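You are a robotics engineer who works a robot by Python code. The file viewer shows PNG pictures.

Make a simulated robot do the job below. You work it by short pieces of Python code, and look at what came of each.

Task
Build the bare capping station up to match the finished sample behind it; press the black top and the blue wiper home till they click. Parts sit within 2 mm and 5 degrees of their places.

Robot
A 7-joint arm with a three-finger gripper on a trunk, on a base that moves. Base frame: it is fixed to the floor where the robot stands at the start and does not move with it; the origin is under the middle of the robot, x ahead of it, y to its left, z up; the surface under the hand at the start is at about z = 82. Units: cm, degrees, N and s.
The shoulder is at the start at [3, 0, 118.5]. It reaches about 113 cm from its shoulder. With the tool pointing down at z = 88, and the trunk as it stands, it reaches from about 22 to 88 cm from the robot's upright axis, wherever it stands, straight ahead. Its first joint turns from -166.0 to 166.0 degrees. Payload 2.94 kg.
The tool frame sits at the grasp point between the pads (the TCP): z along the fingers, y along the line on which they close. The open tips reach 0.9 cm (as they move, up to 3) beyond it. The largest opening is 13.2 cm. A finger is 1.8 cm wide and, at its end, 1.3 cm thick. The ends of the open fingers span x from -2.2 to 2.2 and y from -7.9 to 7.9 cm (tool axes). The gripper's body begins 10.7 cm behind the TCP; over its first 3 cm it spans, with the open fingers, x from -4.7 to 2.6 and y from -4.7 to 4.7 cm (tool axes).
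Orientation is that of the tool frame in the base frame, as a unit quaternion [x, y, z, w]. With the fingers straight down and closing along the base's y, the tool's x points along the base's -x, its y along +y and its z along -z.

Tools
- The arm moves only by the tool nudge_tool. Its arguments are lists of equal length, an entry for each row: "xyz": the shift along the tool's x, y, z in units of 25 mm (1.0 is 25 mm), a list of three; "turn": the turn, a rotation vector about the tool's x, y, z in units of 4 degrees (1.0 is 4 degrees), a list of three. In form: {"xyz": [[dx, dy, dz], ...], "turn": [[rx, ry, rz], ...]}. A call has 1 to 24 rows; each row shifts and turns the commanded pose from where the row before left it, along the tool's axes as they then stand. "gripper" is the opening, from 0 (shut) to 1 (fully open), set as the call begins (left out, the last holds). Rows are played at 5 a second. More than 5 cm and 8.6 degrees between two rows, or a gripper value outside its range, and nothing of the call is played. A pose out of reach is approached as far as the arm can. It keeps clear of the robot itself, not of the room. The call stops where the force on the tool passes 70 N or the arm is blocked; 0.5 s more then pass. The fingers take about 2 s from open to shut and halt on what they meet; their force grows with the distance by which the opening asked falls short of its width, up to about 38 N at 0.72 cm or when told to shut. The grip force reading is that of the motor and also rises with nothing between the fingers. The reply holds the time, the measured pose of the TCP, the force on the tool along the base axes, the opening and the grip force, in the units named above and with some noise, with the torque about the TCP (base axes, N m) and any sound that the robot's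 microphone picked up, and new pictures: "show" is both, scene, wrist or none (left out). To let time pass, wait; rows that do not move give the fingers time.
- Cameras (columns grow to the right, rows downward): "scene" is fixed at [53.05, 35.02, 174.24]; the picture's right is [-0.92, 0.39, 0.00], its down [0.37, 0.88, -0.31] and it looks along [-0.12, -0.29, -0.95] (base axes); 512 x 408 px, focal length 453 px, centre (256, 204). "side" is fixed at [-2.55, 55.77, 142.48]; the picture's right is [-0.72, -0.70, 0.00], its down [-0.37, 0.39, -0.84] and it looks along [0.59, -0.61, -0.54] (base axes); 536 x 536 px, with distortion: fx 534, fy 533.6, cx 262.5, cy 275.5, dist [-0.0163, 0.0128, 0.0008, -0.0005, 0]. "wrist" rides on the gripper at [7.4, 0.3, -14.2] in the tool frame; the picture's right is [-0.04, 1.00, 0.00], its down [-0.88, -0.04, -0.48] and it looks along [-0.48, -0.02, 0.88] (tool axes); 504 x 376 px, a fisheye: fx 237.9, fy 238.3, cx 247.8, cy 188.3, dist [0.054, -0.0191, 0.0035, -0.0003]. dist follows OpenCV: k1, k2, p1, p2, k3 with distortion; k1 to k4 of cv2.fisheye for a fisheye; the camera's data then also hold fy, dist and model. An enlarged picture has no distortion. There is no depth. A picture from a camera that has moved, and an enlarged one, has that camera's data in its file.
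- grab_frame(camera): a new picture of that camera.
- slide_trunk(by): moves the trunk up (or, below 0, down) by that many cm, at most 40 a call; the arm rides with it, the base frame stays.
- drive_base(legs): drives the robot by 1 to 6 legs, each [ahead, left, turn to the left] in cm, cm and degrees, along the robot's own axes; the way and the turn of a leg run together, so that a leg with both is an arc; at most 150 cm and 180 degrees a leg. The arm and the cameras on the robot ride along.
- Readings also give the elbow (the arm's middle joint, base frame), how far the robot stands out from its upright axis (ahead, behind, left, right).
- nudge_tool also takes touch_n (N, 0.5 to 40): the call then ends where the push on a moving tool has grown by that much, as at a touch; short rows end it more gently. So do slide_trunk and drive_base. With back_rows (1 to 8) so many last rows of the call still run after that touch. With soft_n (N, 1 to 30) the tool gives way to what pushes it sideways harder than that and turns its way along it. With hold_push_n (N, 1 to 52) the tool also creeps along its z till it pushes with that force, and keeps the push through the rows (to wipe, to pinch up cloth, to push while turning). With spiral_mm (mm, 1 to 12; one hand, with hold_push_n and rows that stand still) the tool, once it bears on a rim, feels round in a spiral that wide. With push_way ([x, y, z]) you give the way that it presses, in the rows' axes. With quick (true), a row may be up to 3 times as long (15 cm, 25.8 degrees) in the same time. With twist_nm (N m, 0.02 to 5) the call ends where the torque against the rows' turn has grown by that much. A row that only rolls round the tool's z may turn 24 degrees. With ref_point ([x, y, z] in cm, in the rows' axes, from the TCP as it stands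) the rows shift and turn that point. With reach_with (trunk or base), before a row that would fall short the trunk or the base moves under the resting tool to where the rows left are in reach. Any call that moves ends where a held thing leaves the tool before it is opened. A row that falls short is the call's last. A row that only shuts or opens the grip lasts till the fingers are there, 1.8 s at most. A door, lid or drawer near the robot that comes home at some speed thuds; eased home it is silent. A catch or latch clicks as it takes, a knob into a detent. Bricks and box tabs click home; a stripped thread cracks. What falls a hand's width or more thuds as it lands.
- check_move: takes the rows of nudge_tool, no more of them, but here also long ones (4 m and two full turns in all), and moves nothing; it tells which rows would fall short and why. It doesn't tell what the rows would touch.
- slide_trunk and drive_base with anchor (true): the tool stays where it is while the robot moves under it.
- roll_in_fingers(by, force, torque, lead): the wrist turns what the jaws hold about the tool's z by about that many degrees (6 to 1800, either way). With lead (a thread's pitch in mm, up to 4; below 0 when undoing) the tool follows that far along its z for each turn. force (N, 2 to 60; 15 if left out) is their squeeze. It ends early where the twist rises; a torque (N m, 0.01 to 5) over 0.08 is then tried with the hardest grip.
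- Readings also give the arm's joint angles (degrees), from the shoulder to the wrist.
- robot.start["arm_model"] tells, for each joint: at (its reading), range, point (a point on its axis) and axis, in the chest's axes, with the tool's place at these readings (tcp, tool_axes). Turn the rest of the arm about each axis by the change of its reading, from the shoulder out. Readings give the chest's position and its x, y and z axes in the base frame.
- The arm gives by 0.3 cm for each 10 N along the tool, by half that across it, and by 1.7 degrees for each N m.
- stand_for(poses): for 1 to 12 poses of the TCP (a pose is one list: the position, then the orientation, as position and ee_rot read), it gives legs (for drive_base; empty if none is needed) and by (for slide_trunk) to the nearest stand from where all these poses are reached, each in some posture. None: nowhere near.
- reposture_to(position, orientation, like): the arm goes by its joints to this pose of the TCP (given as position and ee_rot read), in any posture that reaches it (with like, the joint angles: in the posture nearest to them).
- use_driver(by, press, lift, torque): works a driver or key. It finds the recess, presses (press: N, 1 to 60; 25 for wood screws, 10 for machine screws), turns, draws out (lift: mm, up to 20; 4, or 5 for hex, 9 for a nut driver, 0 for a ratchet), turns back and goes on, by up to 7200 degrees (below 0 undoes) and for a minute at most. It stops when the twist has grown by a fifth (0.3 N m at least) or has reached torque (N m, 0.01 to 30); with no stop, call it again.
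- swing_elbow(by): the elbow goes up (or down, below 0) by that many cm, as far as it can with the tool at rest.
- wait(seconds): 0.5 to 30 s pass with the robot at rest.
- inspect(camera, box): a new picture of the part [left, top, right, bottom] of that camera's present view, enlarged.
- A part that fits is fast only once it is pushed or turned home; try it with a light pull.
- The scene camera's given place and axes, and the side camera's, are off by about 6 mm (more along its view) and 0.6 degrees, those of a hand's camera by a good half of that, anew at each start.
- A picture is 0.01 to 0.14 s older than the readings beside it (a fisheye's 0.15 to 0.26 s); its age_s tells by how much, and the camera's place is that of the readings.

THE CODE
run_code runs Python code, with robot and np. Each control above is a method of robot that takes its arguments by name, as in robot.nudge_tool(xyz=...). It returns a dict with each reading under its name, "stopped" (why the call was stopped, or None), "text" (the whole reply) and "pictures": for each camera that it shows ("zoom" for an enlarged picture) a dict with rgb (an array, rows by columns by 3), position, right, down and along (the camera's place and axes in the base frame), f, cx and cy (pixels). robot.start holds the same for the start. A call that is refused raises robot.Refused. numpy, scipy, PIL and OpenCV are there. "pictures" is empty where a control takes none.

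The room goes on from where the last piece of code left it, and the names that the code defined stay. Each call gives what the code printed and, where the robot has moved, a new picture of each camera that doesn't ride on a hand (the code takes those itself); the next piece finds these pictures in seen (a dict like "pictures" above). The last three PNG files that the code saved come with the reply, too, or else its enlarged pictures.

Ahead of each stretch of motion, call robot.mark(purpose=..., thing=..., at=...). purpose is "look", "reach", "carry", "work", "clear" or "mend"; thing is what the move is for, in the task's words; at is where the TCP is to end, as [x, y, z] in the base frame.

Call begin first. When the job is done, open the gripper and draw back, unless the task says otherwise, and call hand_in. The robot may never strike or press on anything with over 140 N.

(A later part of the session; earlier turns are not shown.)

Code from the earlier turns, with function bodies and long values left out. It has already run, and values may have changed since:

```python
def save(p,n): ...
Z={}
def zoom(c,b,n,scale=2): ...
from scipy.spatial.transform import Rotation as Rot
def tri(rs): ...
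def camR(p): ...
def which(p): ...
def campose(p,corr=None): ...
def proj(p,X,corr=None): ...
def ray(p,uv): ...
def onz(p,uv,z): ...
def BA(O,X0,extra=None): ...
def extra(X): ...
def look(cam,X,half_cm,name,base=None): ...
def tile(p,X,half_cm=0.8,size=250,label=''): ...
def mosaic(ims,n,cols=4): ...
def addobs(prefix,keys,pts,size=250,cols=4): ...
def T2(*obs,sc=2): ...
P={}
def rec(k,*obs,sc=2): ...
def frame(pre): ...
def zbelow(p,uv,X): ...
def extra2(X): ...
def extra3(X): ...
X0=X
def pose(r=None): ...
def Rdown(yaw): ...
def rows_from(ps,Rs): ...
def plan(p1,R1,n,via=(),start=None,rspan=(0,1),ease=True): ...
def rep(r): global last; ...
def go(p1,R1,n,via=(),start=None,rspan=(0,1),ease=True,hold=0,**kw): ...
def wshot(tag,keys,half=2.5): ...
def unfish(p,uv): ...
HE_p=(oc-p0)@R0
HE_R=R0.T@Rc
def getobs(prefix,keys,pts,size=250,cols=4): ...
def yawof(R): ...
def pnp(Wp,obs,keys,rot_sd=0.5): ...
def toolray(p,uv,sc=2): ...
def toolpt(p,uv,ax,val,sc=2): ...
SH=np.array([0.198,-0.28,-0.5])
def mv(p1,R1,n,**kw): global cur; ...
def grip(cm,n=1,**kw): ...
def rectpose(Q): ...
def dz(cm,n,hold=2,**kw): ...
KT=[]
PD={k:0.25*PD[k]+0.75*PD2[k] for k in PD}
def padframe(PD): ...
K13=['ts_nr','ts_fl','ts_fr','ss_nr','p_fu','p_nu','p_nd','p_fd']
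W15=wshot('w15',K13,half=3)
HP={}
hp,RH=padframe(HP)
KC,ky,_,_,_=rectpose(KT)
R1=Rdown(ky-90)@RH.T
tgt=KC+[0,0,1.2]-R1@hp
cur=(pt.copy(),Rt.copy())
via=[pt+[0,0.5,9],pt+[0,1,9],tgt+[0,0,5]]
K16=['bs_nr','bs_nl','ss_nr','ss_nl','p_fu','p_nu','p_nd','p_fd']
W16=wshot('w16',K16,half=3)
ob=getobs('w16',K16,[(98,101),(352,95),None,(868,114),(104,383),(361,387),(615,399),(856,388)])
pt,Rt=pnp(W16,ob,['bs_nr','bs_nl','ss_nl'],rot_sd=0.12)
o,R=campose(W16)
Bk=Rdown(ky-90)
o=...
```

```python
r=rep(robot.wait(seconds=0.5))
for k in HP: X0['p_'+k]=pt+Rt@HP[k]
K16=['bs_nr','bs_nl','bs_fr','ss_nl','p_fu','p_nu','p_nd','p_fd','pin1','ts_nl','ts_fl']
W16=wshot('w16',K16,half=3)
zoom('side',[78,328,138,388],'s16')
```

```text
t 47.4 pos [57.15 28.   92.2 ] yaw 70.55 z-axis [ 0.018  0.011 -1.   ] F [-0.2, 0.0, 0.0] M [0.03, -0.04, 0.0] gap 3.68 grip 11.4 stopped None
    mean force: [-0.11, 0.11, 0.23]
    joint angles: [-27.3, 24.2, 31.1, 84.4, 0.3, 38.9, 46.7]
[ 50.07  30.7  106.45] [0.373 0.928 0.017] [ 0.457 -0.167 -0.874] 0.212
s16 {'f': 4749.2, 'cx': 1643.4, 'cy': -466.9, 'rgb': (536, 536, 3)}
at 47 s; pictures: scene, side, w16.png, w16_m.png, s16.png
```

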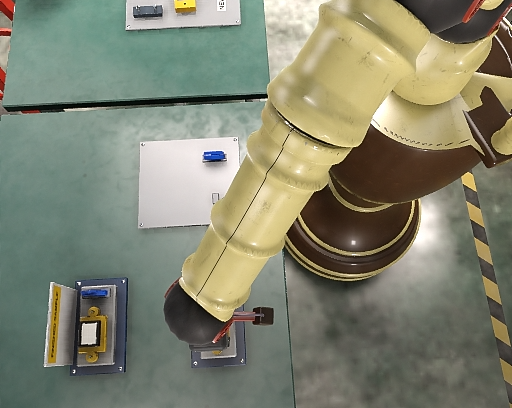

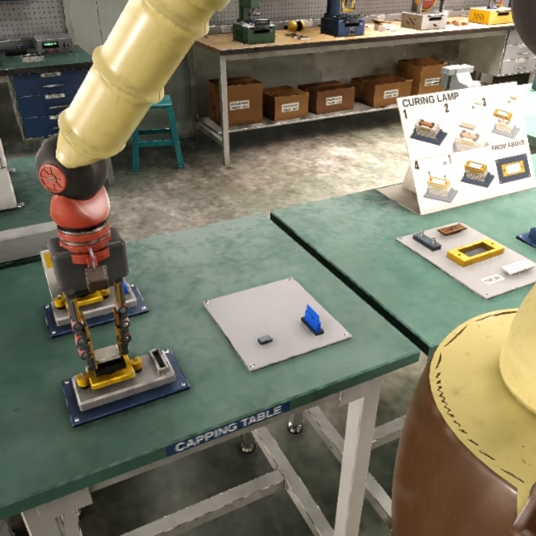

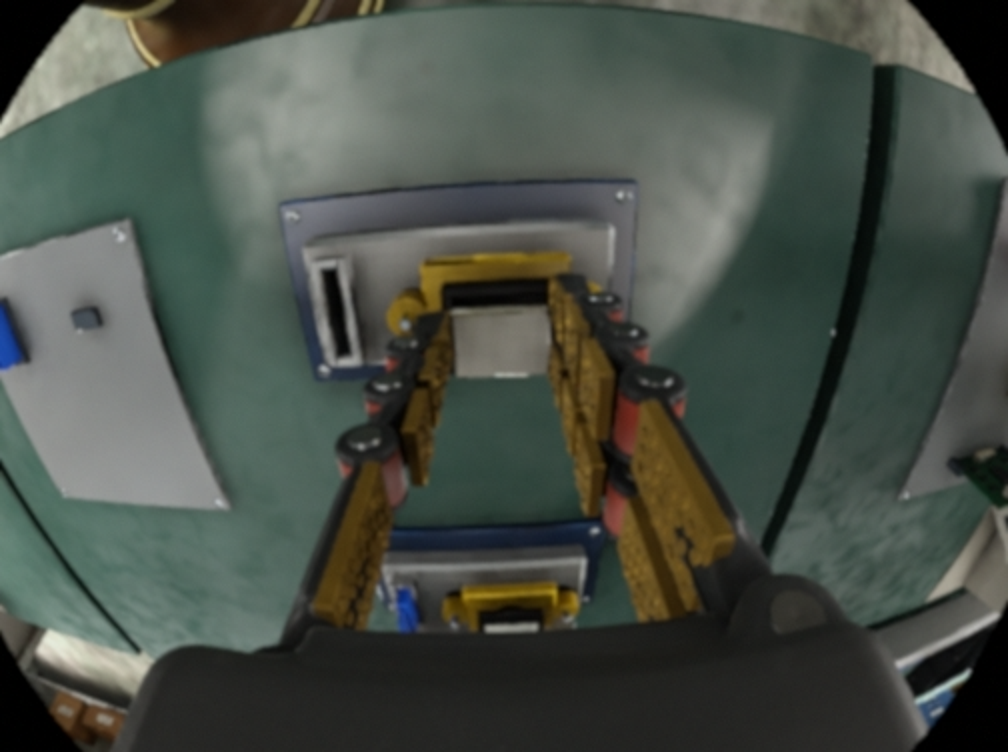

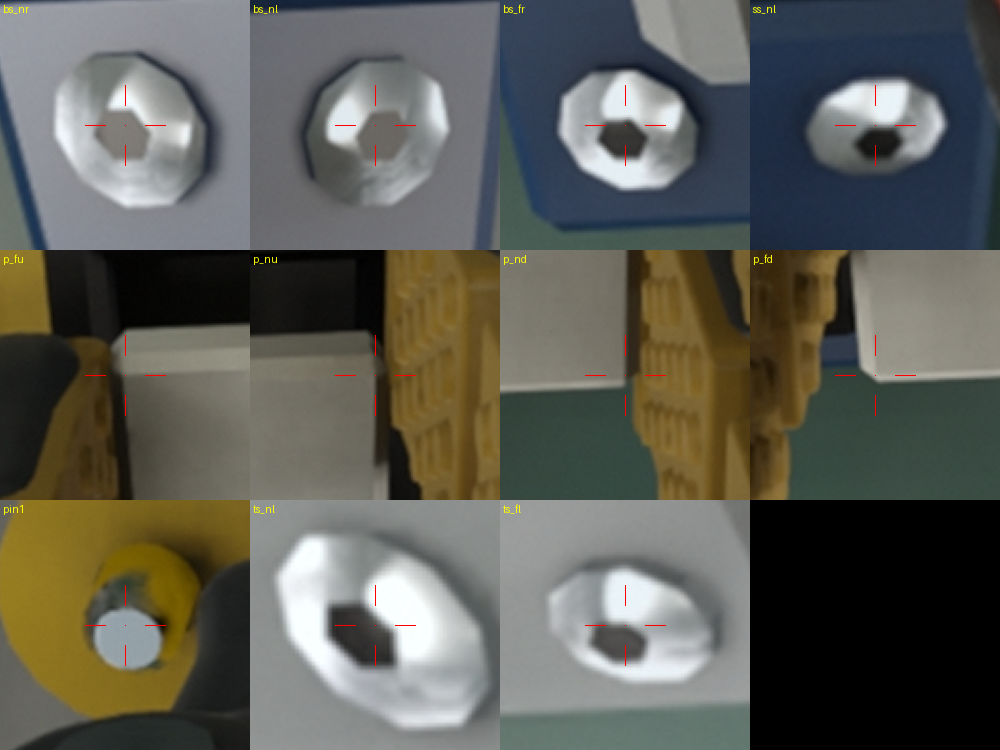

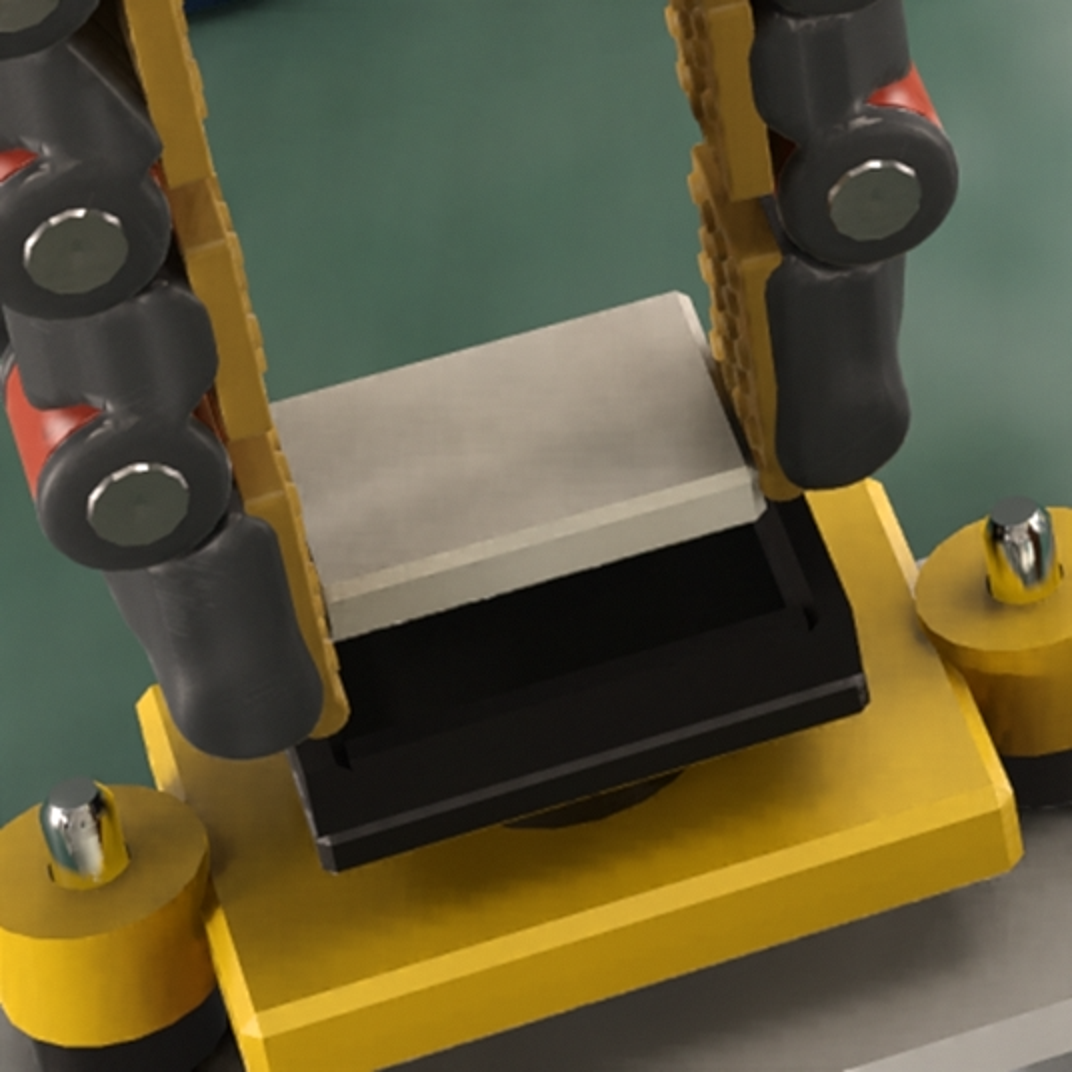

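```python
ob=getobs('w16',K16,[(123,134),(379,135),(623,139),(878,143),(126,373),(374,376),(625,381),(875,373),(128,639),(362,635),(619,643)])
pt,Rt=pnp(W16,ob,K16[:4]+K16[8:])
o,R=campose(W16); Q={}
for k,uv in [('fu',(742,467)),('nu',(325,587)),('fd',(676,291))]:
    X,e=tri([(o,R@ob['p_'+k]),ray(Z['s16'],np.array(uv)/2)]); Q[k]=X; print(k,(X-KC)@Bk,np.round(e,3),(X-pt)@Rt,HP[k])
for k in HP:
    d=HE_R@ob['p_'+k]; q=HE_p+d*(HP[k][2]-HE_p[2])/d[2]; print(k,q-HP[k],(pt+Rt@q-KC)@Bk)
for nm,uv,x in [('a tip',(785,500),0.9),('b tip',(328,738),2.15),('a3',(875,201),1.072),('b3',(138,505),2.32)]:
    o,d=ray(Z['s16'],np.array(uv)/2); o=(o-pt)@Rt; d=d@Rt; q=o+d*(x-o[0])/d[0]; print(nm,q,(pt+Rt@q-KC)@Bk)
print(Bk.T@Rt)
```

```text
pnp cost 1.39 corr [ 0.045  0.035  0.147  0.039 -0.051  0.125] sd [0.025 0.028 0.016 0.055 0.049 0.028]
true tcp [57.335 28.05  92.246] 70.46 [ 0.016  0.012 -1.   ]
pict tcp [57.236 28.054 92.362] 70.6 [ 0.017  0.012 -1.   ]
read tcp [57.15 28.   92.2 ] 70.55 [ 0.018  0.011 -1.   ]
fu [ 1.186 -1.692 -1.34 ] [0.008 0.008] [ 0.813 -1.739  2.603] [ 0.799 -1.761  2.609]
nu [ 1.16   1.769 -1.352] [0.009 0.009] [0.785 1.722 2.649] [0.799 1.728 2.627]
fd [-1.315 -1.727 -1.384] [0.005 0.005] [-1.687 -1.776  2.586] [-1.711 -1.79   2.607]
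fu [0.012 0.014 0.   ] [ 1.183 -1.701 -1.333]
nu [-0.009  0.001  0.   ] [ 1.166  1.775 -1.375]
nd [-0.045  0.006  0.   ] [-1.361  1.785 -1.384]
fd [0.012 0.007 0.   ] [-1.326 -1.734 -1.363]
a tip [ 0.9   -2.021  3.003] [ 1.268 -1.967 -0.934]
b tip [2.15  2.031 3.067] [ 2.521  2.084 -0.925]
a3 [ 1.072 -3.096  0.036] [ 1.472 -3.093 -3.88 ]
b3 [2.32  3.104 0.058] [ 2.726  3.106 -3.949]
[[ 1.     0.001 -0.011]
 [-0.001  1.     0.017]
 [ 0.011 -0.017  1.   ]]
at 47 s; pictures: none, as the robot has not moved
```

```python
hp2=((Q['nu']+Q['fd'])/2-pt)@Rt; print(hp2)
R1=Bk@Rot.from_rotvec(np.radians([-0.5,0.1,-0.2])).as_matrix()
tgt=KC+[0,0,0.42]-R1@hp2
cur=(pt.copy(),Rt.copy())
r=mv(tgt,R1,6,via=[tgt+[0,0,0.8]]*2,ease=False,rspan=(0,0.5),hold=3,touch_n=4)
for k in HP: X0['p_'+k]=cur[0]+cur[1]@HP[k]
K17=K16[:8]
W17=wshot('w17',K17,half=3)
zoom('side',[78,328,138,388],'s17')
```

```text
[-0.451 -0.027  2.618]
t 49.3 pos [57.   28.14 91.38] yaw 70.66 z-axis [-0.003  0.005 -1.   ] F [0.2, -1.0, -0.4] M [-0.01, -0.01, 0.01] gap 3.68 grip 11.0 stopped None
    mean force: [-0.23, 0.34, 0.98]
    joint angles: [-27.3, 25.5, 31.0, 83.5, 0.5, 39.6, 46.4]
    joints allow a turn about the tool's z of: [120.0, -220.0]
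aim [57.294 28.064 91.304] 70.61 read-aim [-0.294  0.076  0.076]
[ 50.2   30.87 105.74] [0.375 0.927 0.004] [ 0.439 -0.174 -0.881] 0.203
s17 {'f': 4749.2, 'cx': 1643.4, 'cy': -466.9, 'rgb': (536, 536, 3)}
at 49 s; pictures: scene, side, w17.png, w17_m.png, s17.png
```

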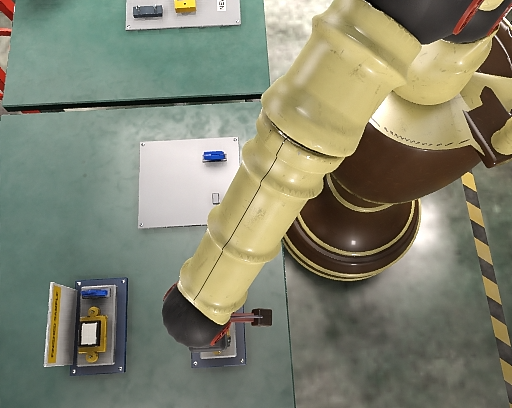

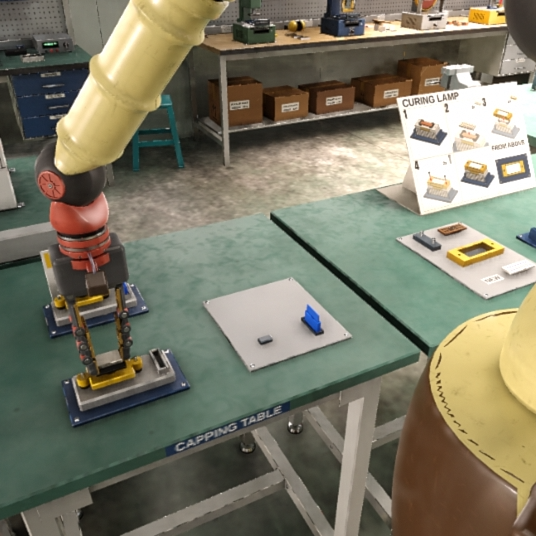

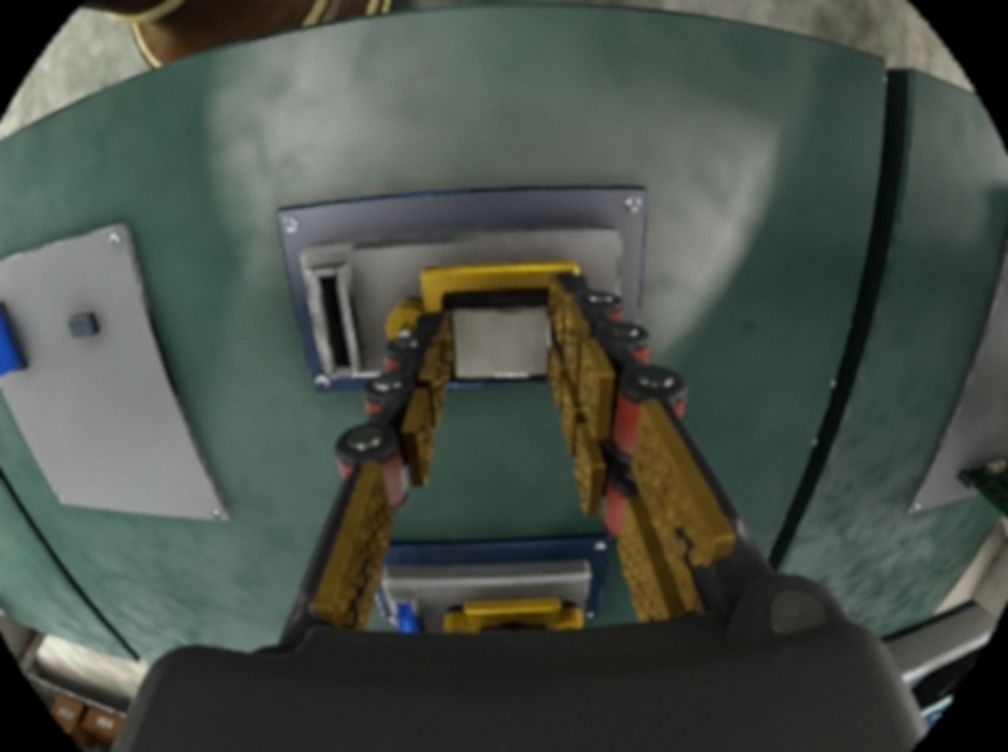

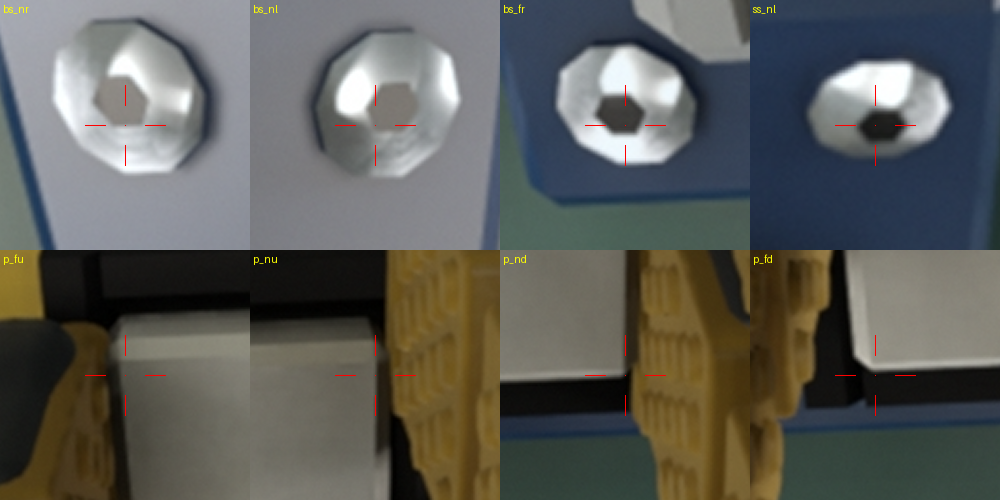

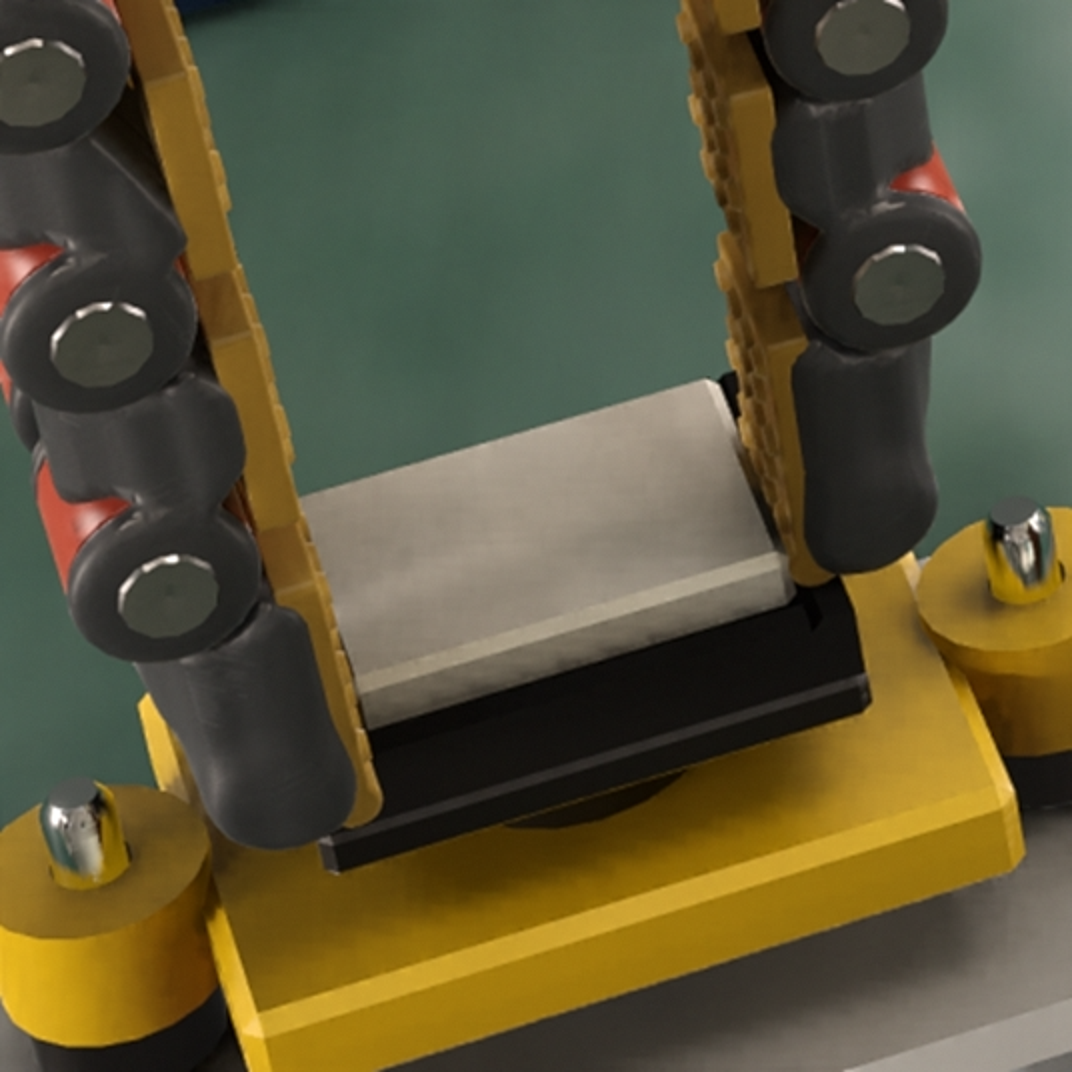

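```python
ob=getobs('w17',K17,[(121,100),(393,107),(620,114),(882,126),(123,362),(376,361),(625,371),(870,362)])
pt,Rt=pnp(W17,ob,K17[:4])
o,R=campose(W17); Q={}
for k,uv in [('fu',(770,554)),('nu',(355,675)),('fd',(705,378))]:
    X,e=tri([(o,R@ob['p_'+k]),ray(Z['s17'],np.array(uv)/2)]); Q[k]=X; print(k,(X-KC)@Bk,np.round(e,3),(X-pt)@Rt,HP[k])
for k in HP:
    d=HE_R@ob['p_'+k]; q=HE_p+d*(HP[k][2]-HE_p[2])/d[2]; print(k,q-HP[k],(pt+Rt@q-KC)@Bk)
```

```text
pnp cost 0.27 corr [-0.067  0.1    0.3    0.062  0.105  0.056] sd [0.098 0.064 0.02  0.136 0.204 0.078]
true tcp [57.268 27.997 91.308] 70.47 [-0.003  0.007 -1.   ]
pict tcp [57.083 28.112 91.532] 70.47 [-0.003  0.005 -1.   ]
read tcp [57.   28.14 91.38] 70.66 [-0.003  0.005 -1.   ]
fu [ 1.235 -1.786 -0.392] [0.017 0.017] [ 0.773 -1.732  2.646] [ 0.799 -1.761  2.609]
nu [ 1.274  1.681 -0.45 ] [0.008 0.008] [0.809 1.736 2.608] [0.799 1.728 2.627]
fd [-1.216 -1.82  -0.46 ] [0.009 0.009] [-1.677 -1.767  2.564] [-1.711 -1.79   2.607]
fu [-0.011  0.016  0.   ] [ 1.249 -1.8   -0.428]
nu [0.005 0.003 0.   ] [ 1.269  1.675 -0.431]
nd [-0.046  0.01   0.   ] [-1.273  1.688 -0.398]
fd [0.01  0.009 0.   ] [-1.239 -1.833 -0.417]
at 49 s; pictures: none, as the robot has not moved
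```

```python
r=rep(robot.nudge_tool(xyz=[[0,0.06/2.5,0.02/2.5]],turn=[[0,0,0]]))
robot.mark(purpose='clear',thing='white pad',at=pt.tolist())
r=grip(4.4,2)
W18=wshot('w18',K17,half=3)
zoom('side',[78,328,138,388],'s18')
```

```text
t 49.7 pos [56.99 28.15 91.38] yaw 70.66 z-axis [-0.003  0.005 -1.   ] F [0.2, 0.1, 0.4] M [-0.01, -0.05, -0.01] gap 3.68 grip 11.3 stopped None
    joint angles: [-27.3, 25.5, 31.0, 83.5, 0.5, 39.6, 46.4]
    joints allow a turn about the tool's z of: [120.0, -220.0]
t 50.8 pos [57.14 28.16 91.3 ] yaw 70.66 z-axis [-0.004  0.003 -1.   ] F [-1.0, 0.4, 0.6] M [-0.02, 0.04, 0.03] gap 4.32 grip 0.1 stopped None
    mean force: [0.32, 0.22, 1.08]
    joint angles: [-27.4, 25.6, 31.0, 83.4, 0.4, 39.8, 46.6]
    joints allow a turn about the tool's z of: [120.0, -220.0]
[ 50.25  30.94 105.7 ] [0.374 0.928 0.003] [ 0.439 -0.174 -0.881] 0.232
s18 {'f': 4749.2, 'cx': 1643.4, 'cy': -466.9, 'rgb': (536, 536, 3)}
at 51 s; pictures: scene, side, w18.png, w18_m.png, s18.png
```

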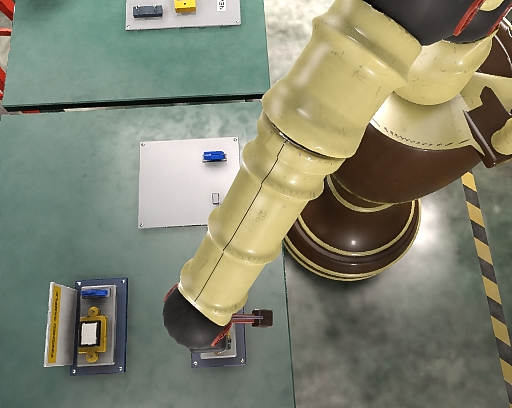

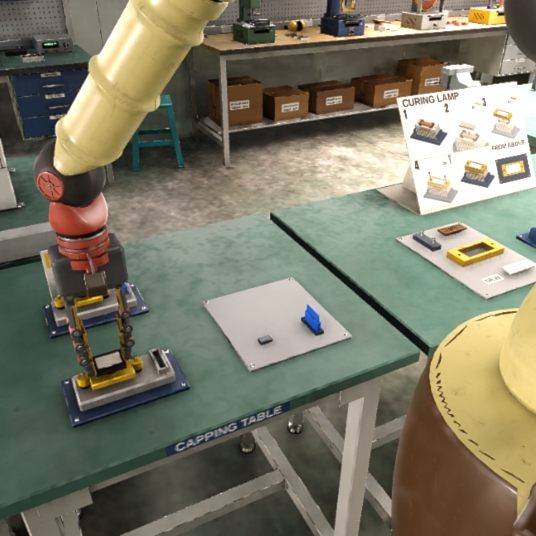

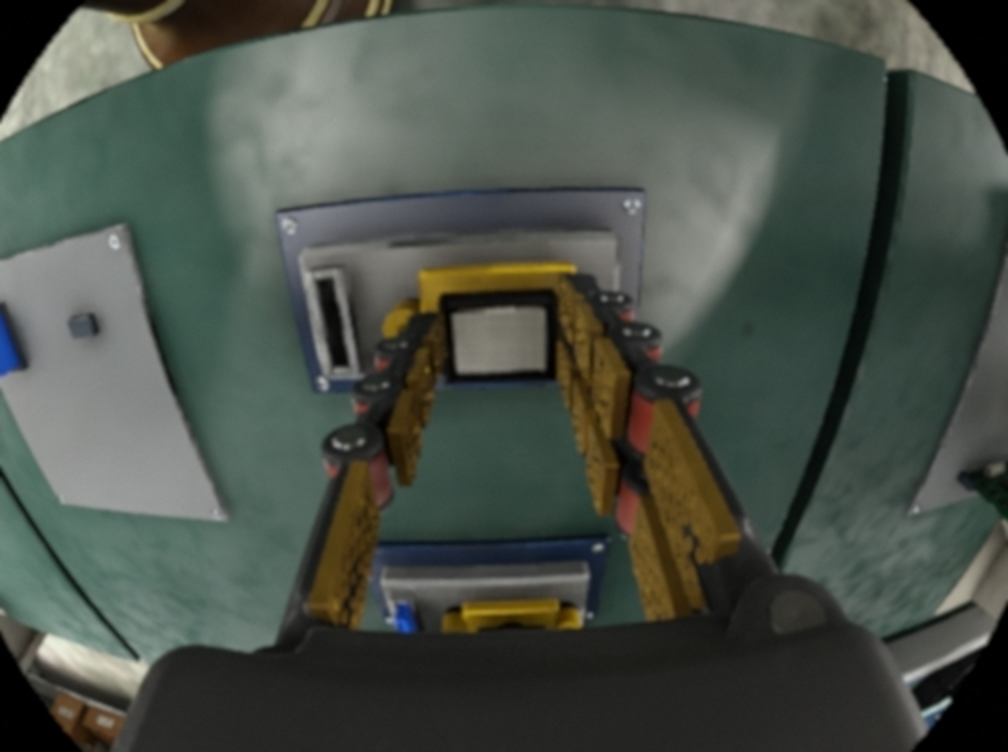

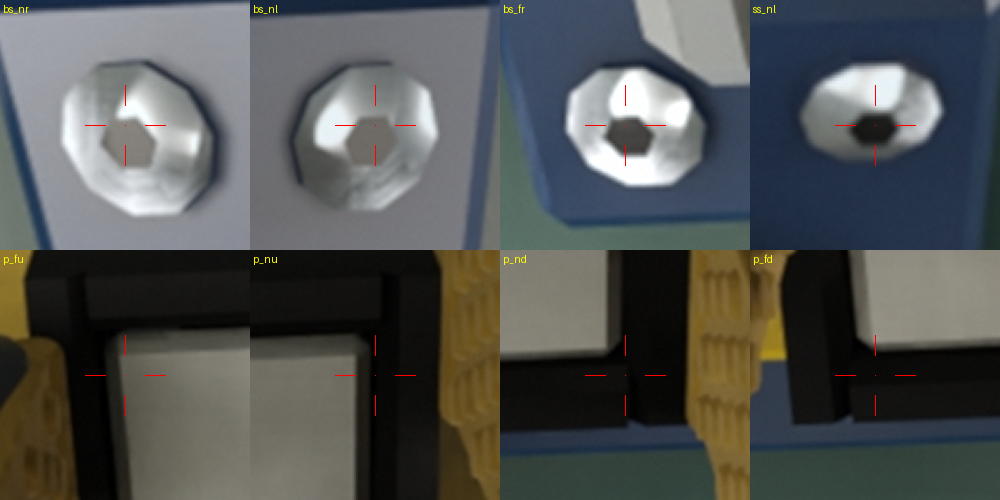

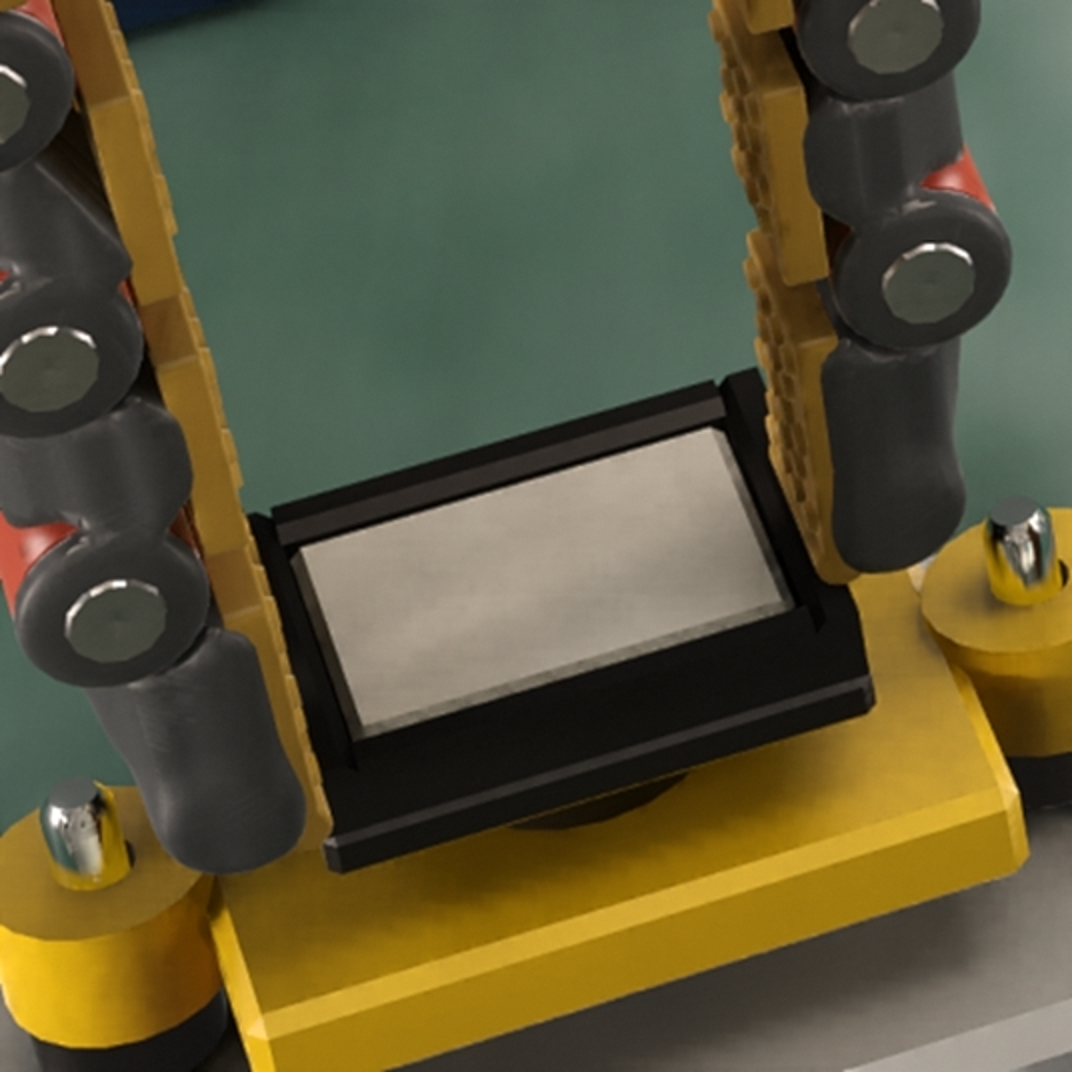

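```python
ob=getobs('w18',K17,[(129,143),(370,141),(630,136),(874,129),(122,354),(356,355),(607,353),(872,349)])
pt,Rt=pnp(W18,ob,K17[:4])
o,R=campose(W18); zs=[]
for k,uv in [('fu',(781,600)),('nu',(366,727)),('nd',(300,549)),('fd',(709,428))]:
    X,e=tri([(o,R@ob['p_'+k]),ray(Z['s18'],np.array(uv)/2)]); zs.append(X[2]); print(k,X,(X-KC)@Bk,np.round(e,3))
assert max(zs)<88.25
wc=(P['b_f']+P['b_n'])/2+SH; print(wc)
cur=(pt.copy(),Rt.copy())
tgt=np.array([wc[0],wc[1],90.3])
robot.mark(purpose='reach',thing='blue wiper',at=[wc[0],wc[1],86.88])
r=mv(tgt,Rdown(70.48),17,via=[pt+[0,0,5],pt+[0,0,5],tgt+[0,0,5]],hold=3)
X0['b_f']=P['b_f']+SH; X0['b_n']=P['b_n']+SH
K19=['ts_nr','ts_nl','ts_fl','ts_fr','b_f','b_n']
W19=wshot('w19',K19,half=3)
zoom('side',[280,270,350,340],'s19')
```

```text
pnp cost 0.16 corr [-0.015 -0.01   0.232 -0.036 -0.01   0.062] sd [0.097 0.065 0.02  0.135 0.203 0.078]
true tcp [57.219 28.124 91.284] 70.5 [-0.003  0.004 -1.   ]
pict tcp [57.123 28.181 91.488] 70.56 [-0.004  0.004 -1.   ]
read tcp [57.14 28.16 91.3 ] 70.66 [-0.004  0.003 -1.   ]
fu [55.913 26.665 88.177] [ 1.28  -1.779  0.088] [0.003 0.003]
nu [57.08  29.946 88.158] [1.28  1.704 0.107] [0.012 0.012]
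nd [59.502 29.109 88.119] [-1.283  1.728  0.146] [0.003 0.003]
fd [58.336 25.793 88.12 ] [-1.296 -1.788  0.145] [0.013 0.013]
[45.229 -5.646 86.357]
t 55.6 pos [45.16 -5.48 90.05] yaw 70.66 z-axis [-0.003  0.005 -1.   ] F [-0.6, 0.4, 0.1] M [-0.02, -0.01, 0.02] gap 4.37 grip 0.0 stopped None
    mean force: [-0.09, 0.21, -0.09]
    joint angles: [7.8, 5.6, 41.2, 108.8, 0.7, 24.4, 11.1]
    joints allow a turn about the tool's z of: [160.0, -180.0]
aim [45.229 -5.646 90.3  ] 70.48 read-aim [-0.069  0.166 -0.25 ]
[ 38.35  -2.74 104.41] [0.374 0.927 0.002] [ 0.437 -0.174 -0.882] 0.218
s19 {'f': 4084.4, 'cx': -133.9, 'cy': 41.9, 'rgb': (536, 536, 3)}
at 56 s; pictures: scene, side, w19.png, w19_m.png, s19.png
```

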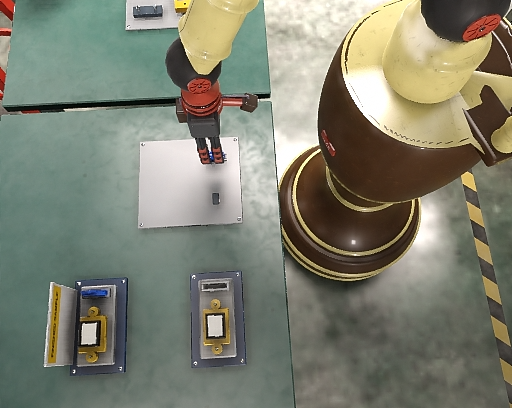

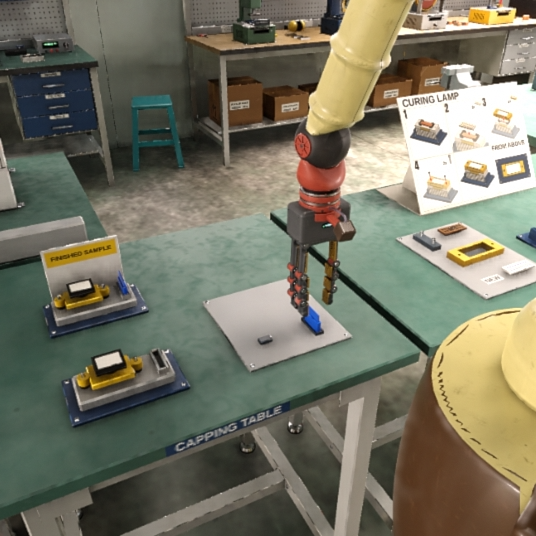

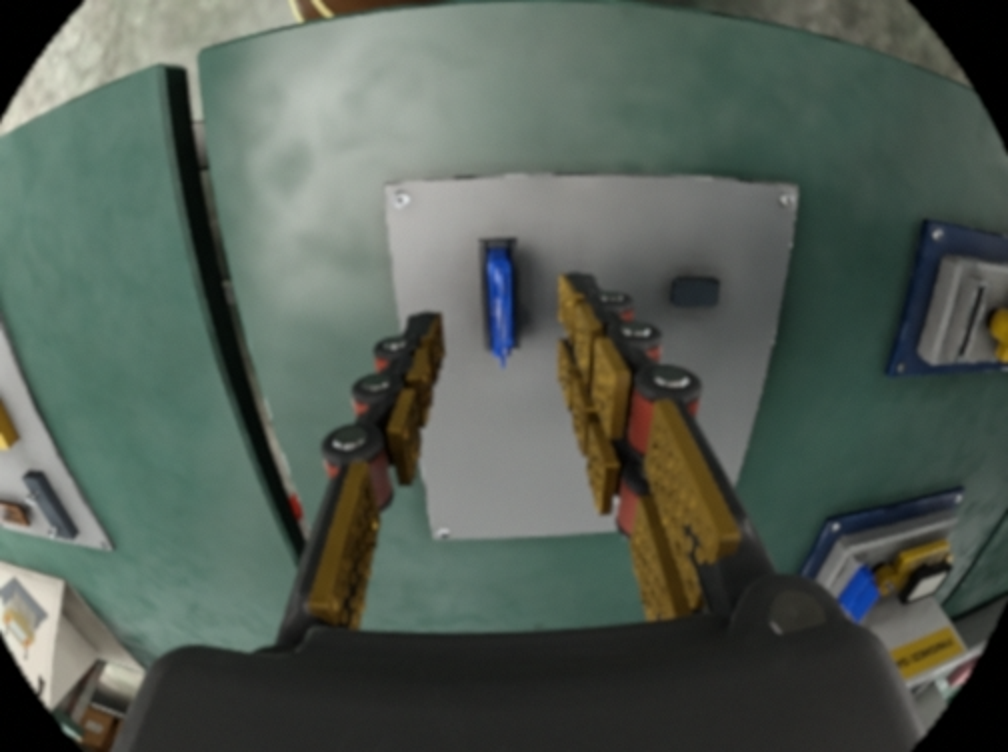

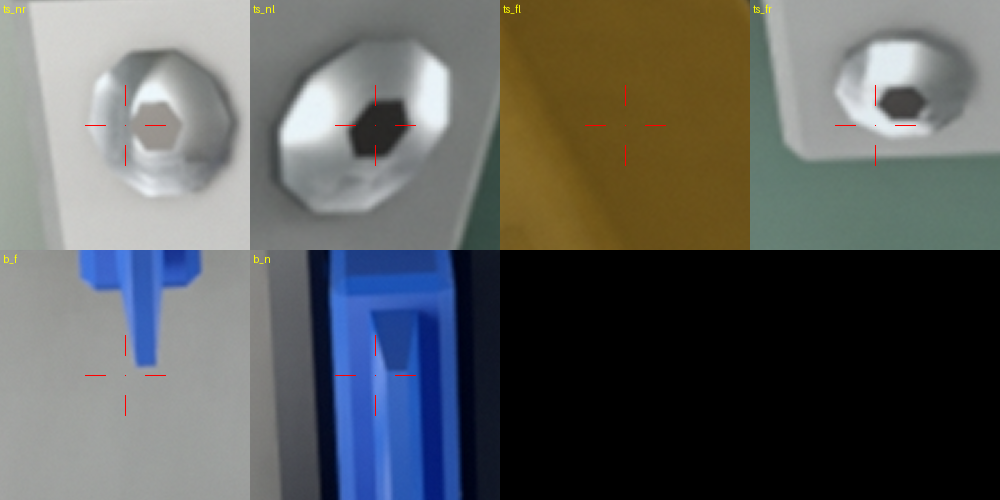

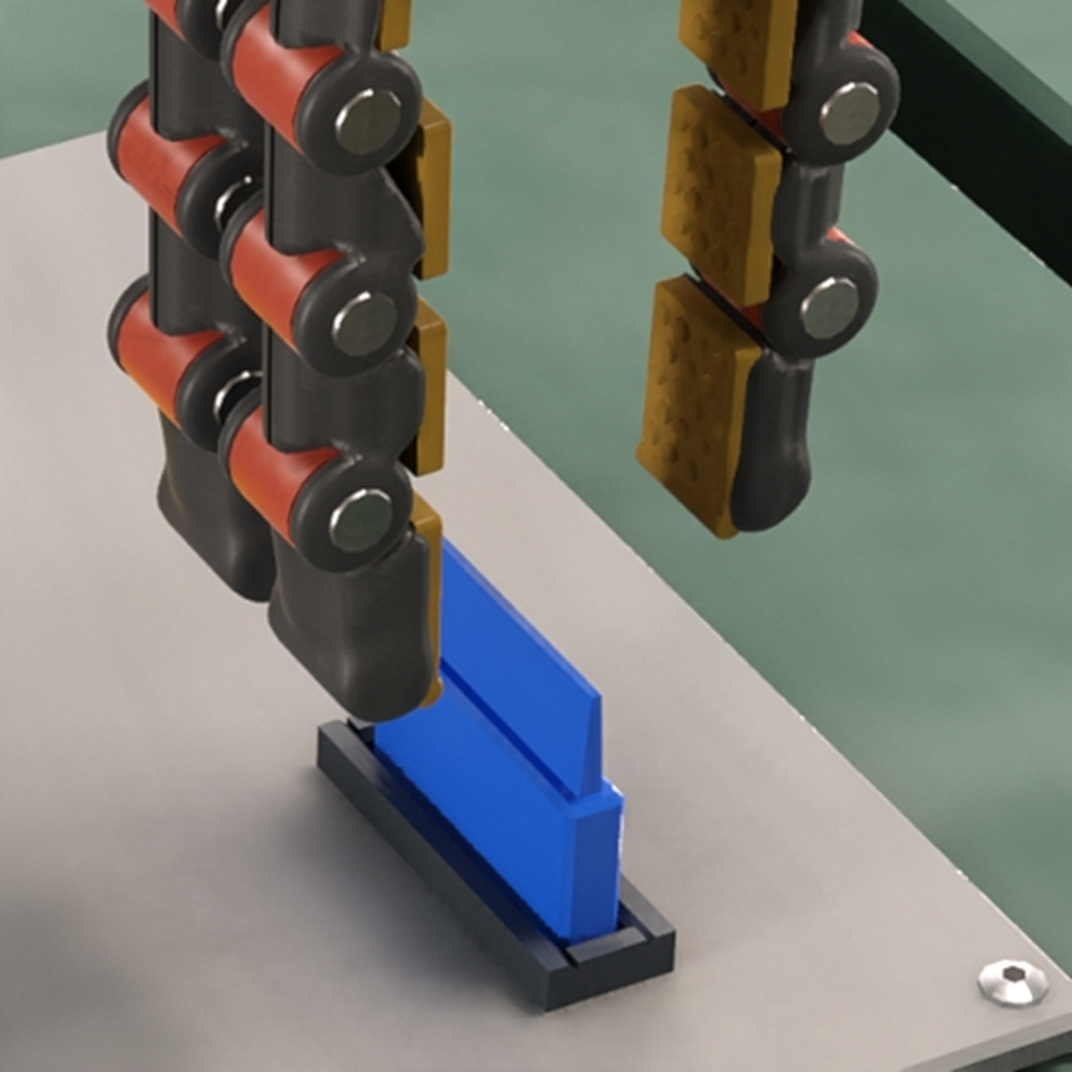

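```python
ob=getobs('w19',K19,[(156,126),(379,128),None,(903,103),(146,366),(397,371)])
pt,Rt=pnp(W19,ob,list(ob))
cur=(pt.copy(),Rt.copy())
r=mv([wc[0],wc[1],86.85],Rdown(70.48),7,hold=2,gripper=2.0/13.2)
K19=['ts_nr','ts_nl','bs_nr','ts_fr','b_f','b_n']
W20=wshot('w20',K19,half=3)
zoom('side',[280,280,350,350],'s20')
```

```text
pnp cost 0.12 corr [-0.131  0.042  0.053 -0.051 -0.073  0.044] sd [0.045 0.038 0.021 0.089 0.11  0.057]
true tcp [45.209 -5.662 90.163] 70.45 [-0.005  0.004 -1.   ]
pict tcp [45.196 -5.494 90.184] 70.53 [-0.006  0.005 -1.   ]
read tcp [45.16 -5.48 90.05] 70.66 [-0.003  0.005 -1.   ]
t 57.5 pos [45.13 -5.48 86.87] yaw 70.55 z-axis [ 0.004 -0.001 -1.   ] F [-0.9, -0.5, 0.2] M [-0.01, 0.01, -0.02] gap 2.06 grip 0.0 stopped None
    mean force: [0.0, 0.24, 0.17]
    joint angles: [7.7, 8.6, 43.4, 107.4, 0.3, 20.2, 11.5]
    joints allow a turn about the tool's z of: [160.0, -180.0]
aim [45.229 -5.646 86.85 ] 70.48 read-aim [-0.099  0.166  0.02 ]
[ 38.23  -2.8  101.16] [0.373 0.928 0.004] [ 0.447 -0.176 -0.877] 0.225
s20 {'f': 4084.4, 'cx': -133.9, 'cy': -34.4, 'rgb': (536, 536, 3)}
at 58 s; pictures: scene, side, w20.png, w20_m.png, s20.png
```

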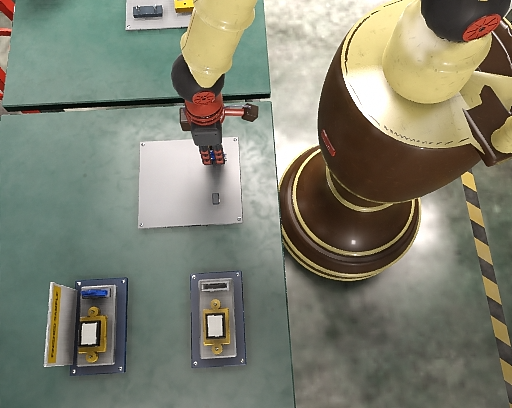

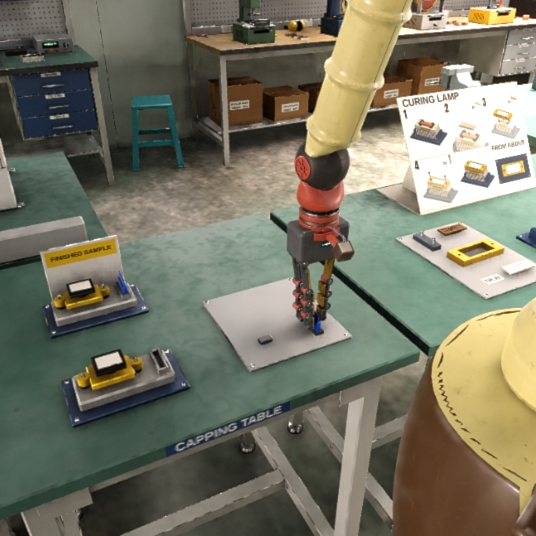

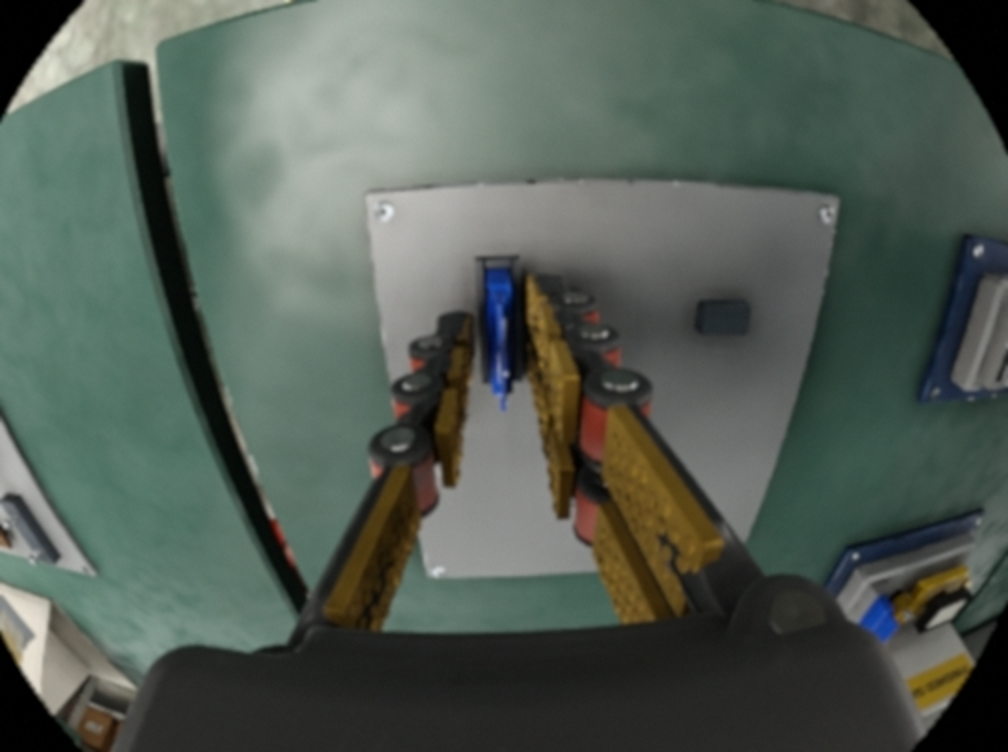

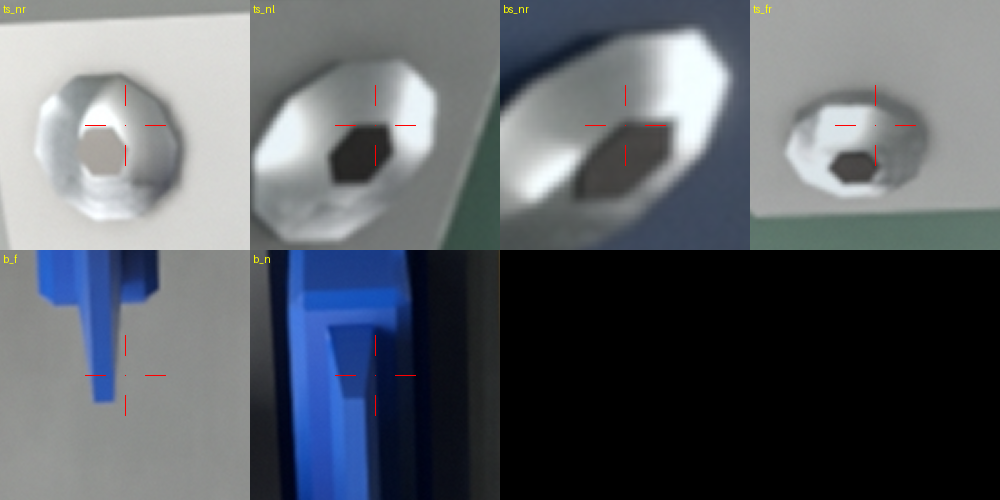

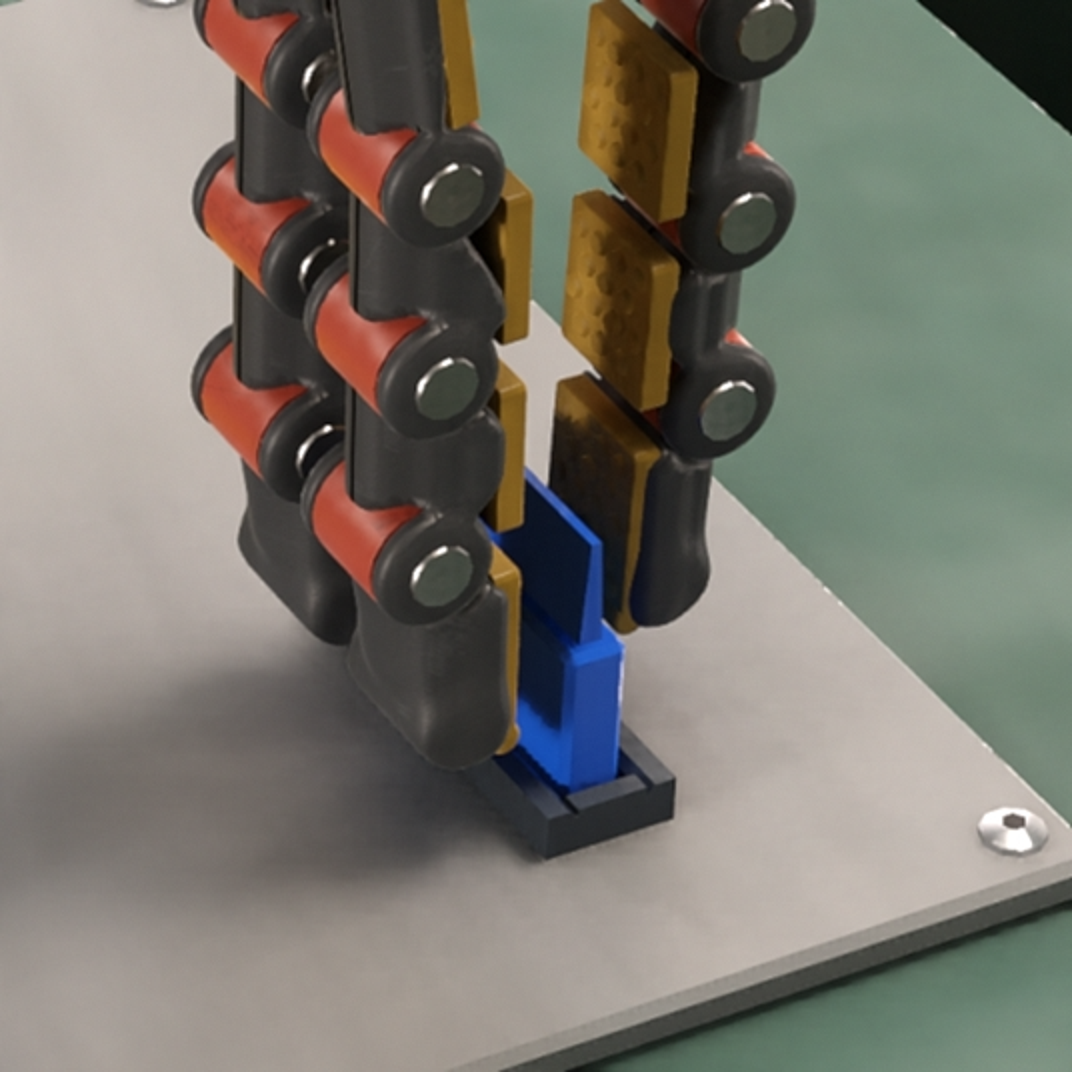

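```python
ob=getobs('w20',K19,[(102,152),(360,154),(624,160),(854,168),(104,402),(353,398)])
pt,Rt=pnp(W20,ob,list(ob))
off=(wc+[0,0,-2]-pt)@Rt; print(off)
if abs(off[1])<0.12 and abs(off[0])<0.3:
    r=grip(0,2)
    W21=wshot('w21',K19,half=3)
    zoom('side',[280,280,350,350],'s21')
```

```text
pnp cost 0.49 corr [ 0.025 -0.051  0.115  0.183 -0.179  0.055] sd [0.025 0.03  0.02  0.08  0.068 0.033]
true tcp [45.191 -5.599 86.867] 70.46 [ 0.001  0.001 -1.   ]
pict tcp [45.23  -5.59  87.016] 70.59 [ 0.005  0.002 -1.   ]
read tcp [45.13 -5.48 86.87] 70.55 [ 0.004 -0.001 -1.   ]
[-0.048 -0.035  2.509]
t 58.9 pos [45.2  -5.42 86.83] yaw 70.55 z-axis [ 0.004 -0.001 -1.   ] F [-0.2, -0.9, -1.5] M [-0.01, 0.0, 0.02] gap 0.8 grip 37.3 stopped None
    mean force: [-0.01, -0.06, -0.09]
    joint angles: [7.7, 8.7, 43.3, 107.3, 0.2, 20.3, 11.7]
    joints allow a turn about the tool's z of: [160.0, -180.0]
[ 38.2   -2.83 101.18] [0.375 0.927 0.001] [ 0.443 -0.178 -0.878] 0.231
s21 {'f': 4084.4, 'cx': -133.9, 'cy': -34.4, 'rgb': (536, 536, 3)}
at 59 s; pictures: scene, side, w21.png, w21_m.png, s21.png
```

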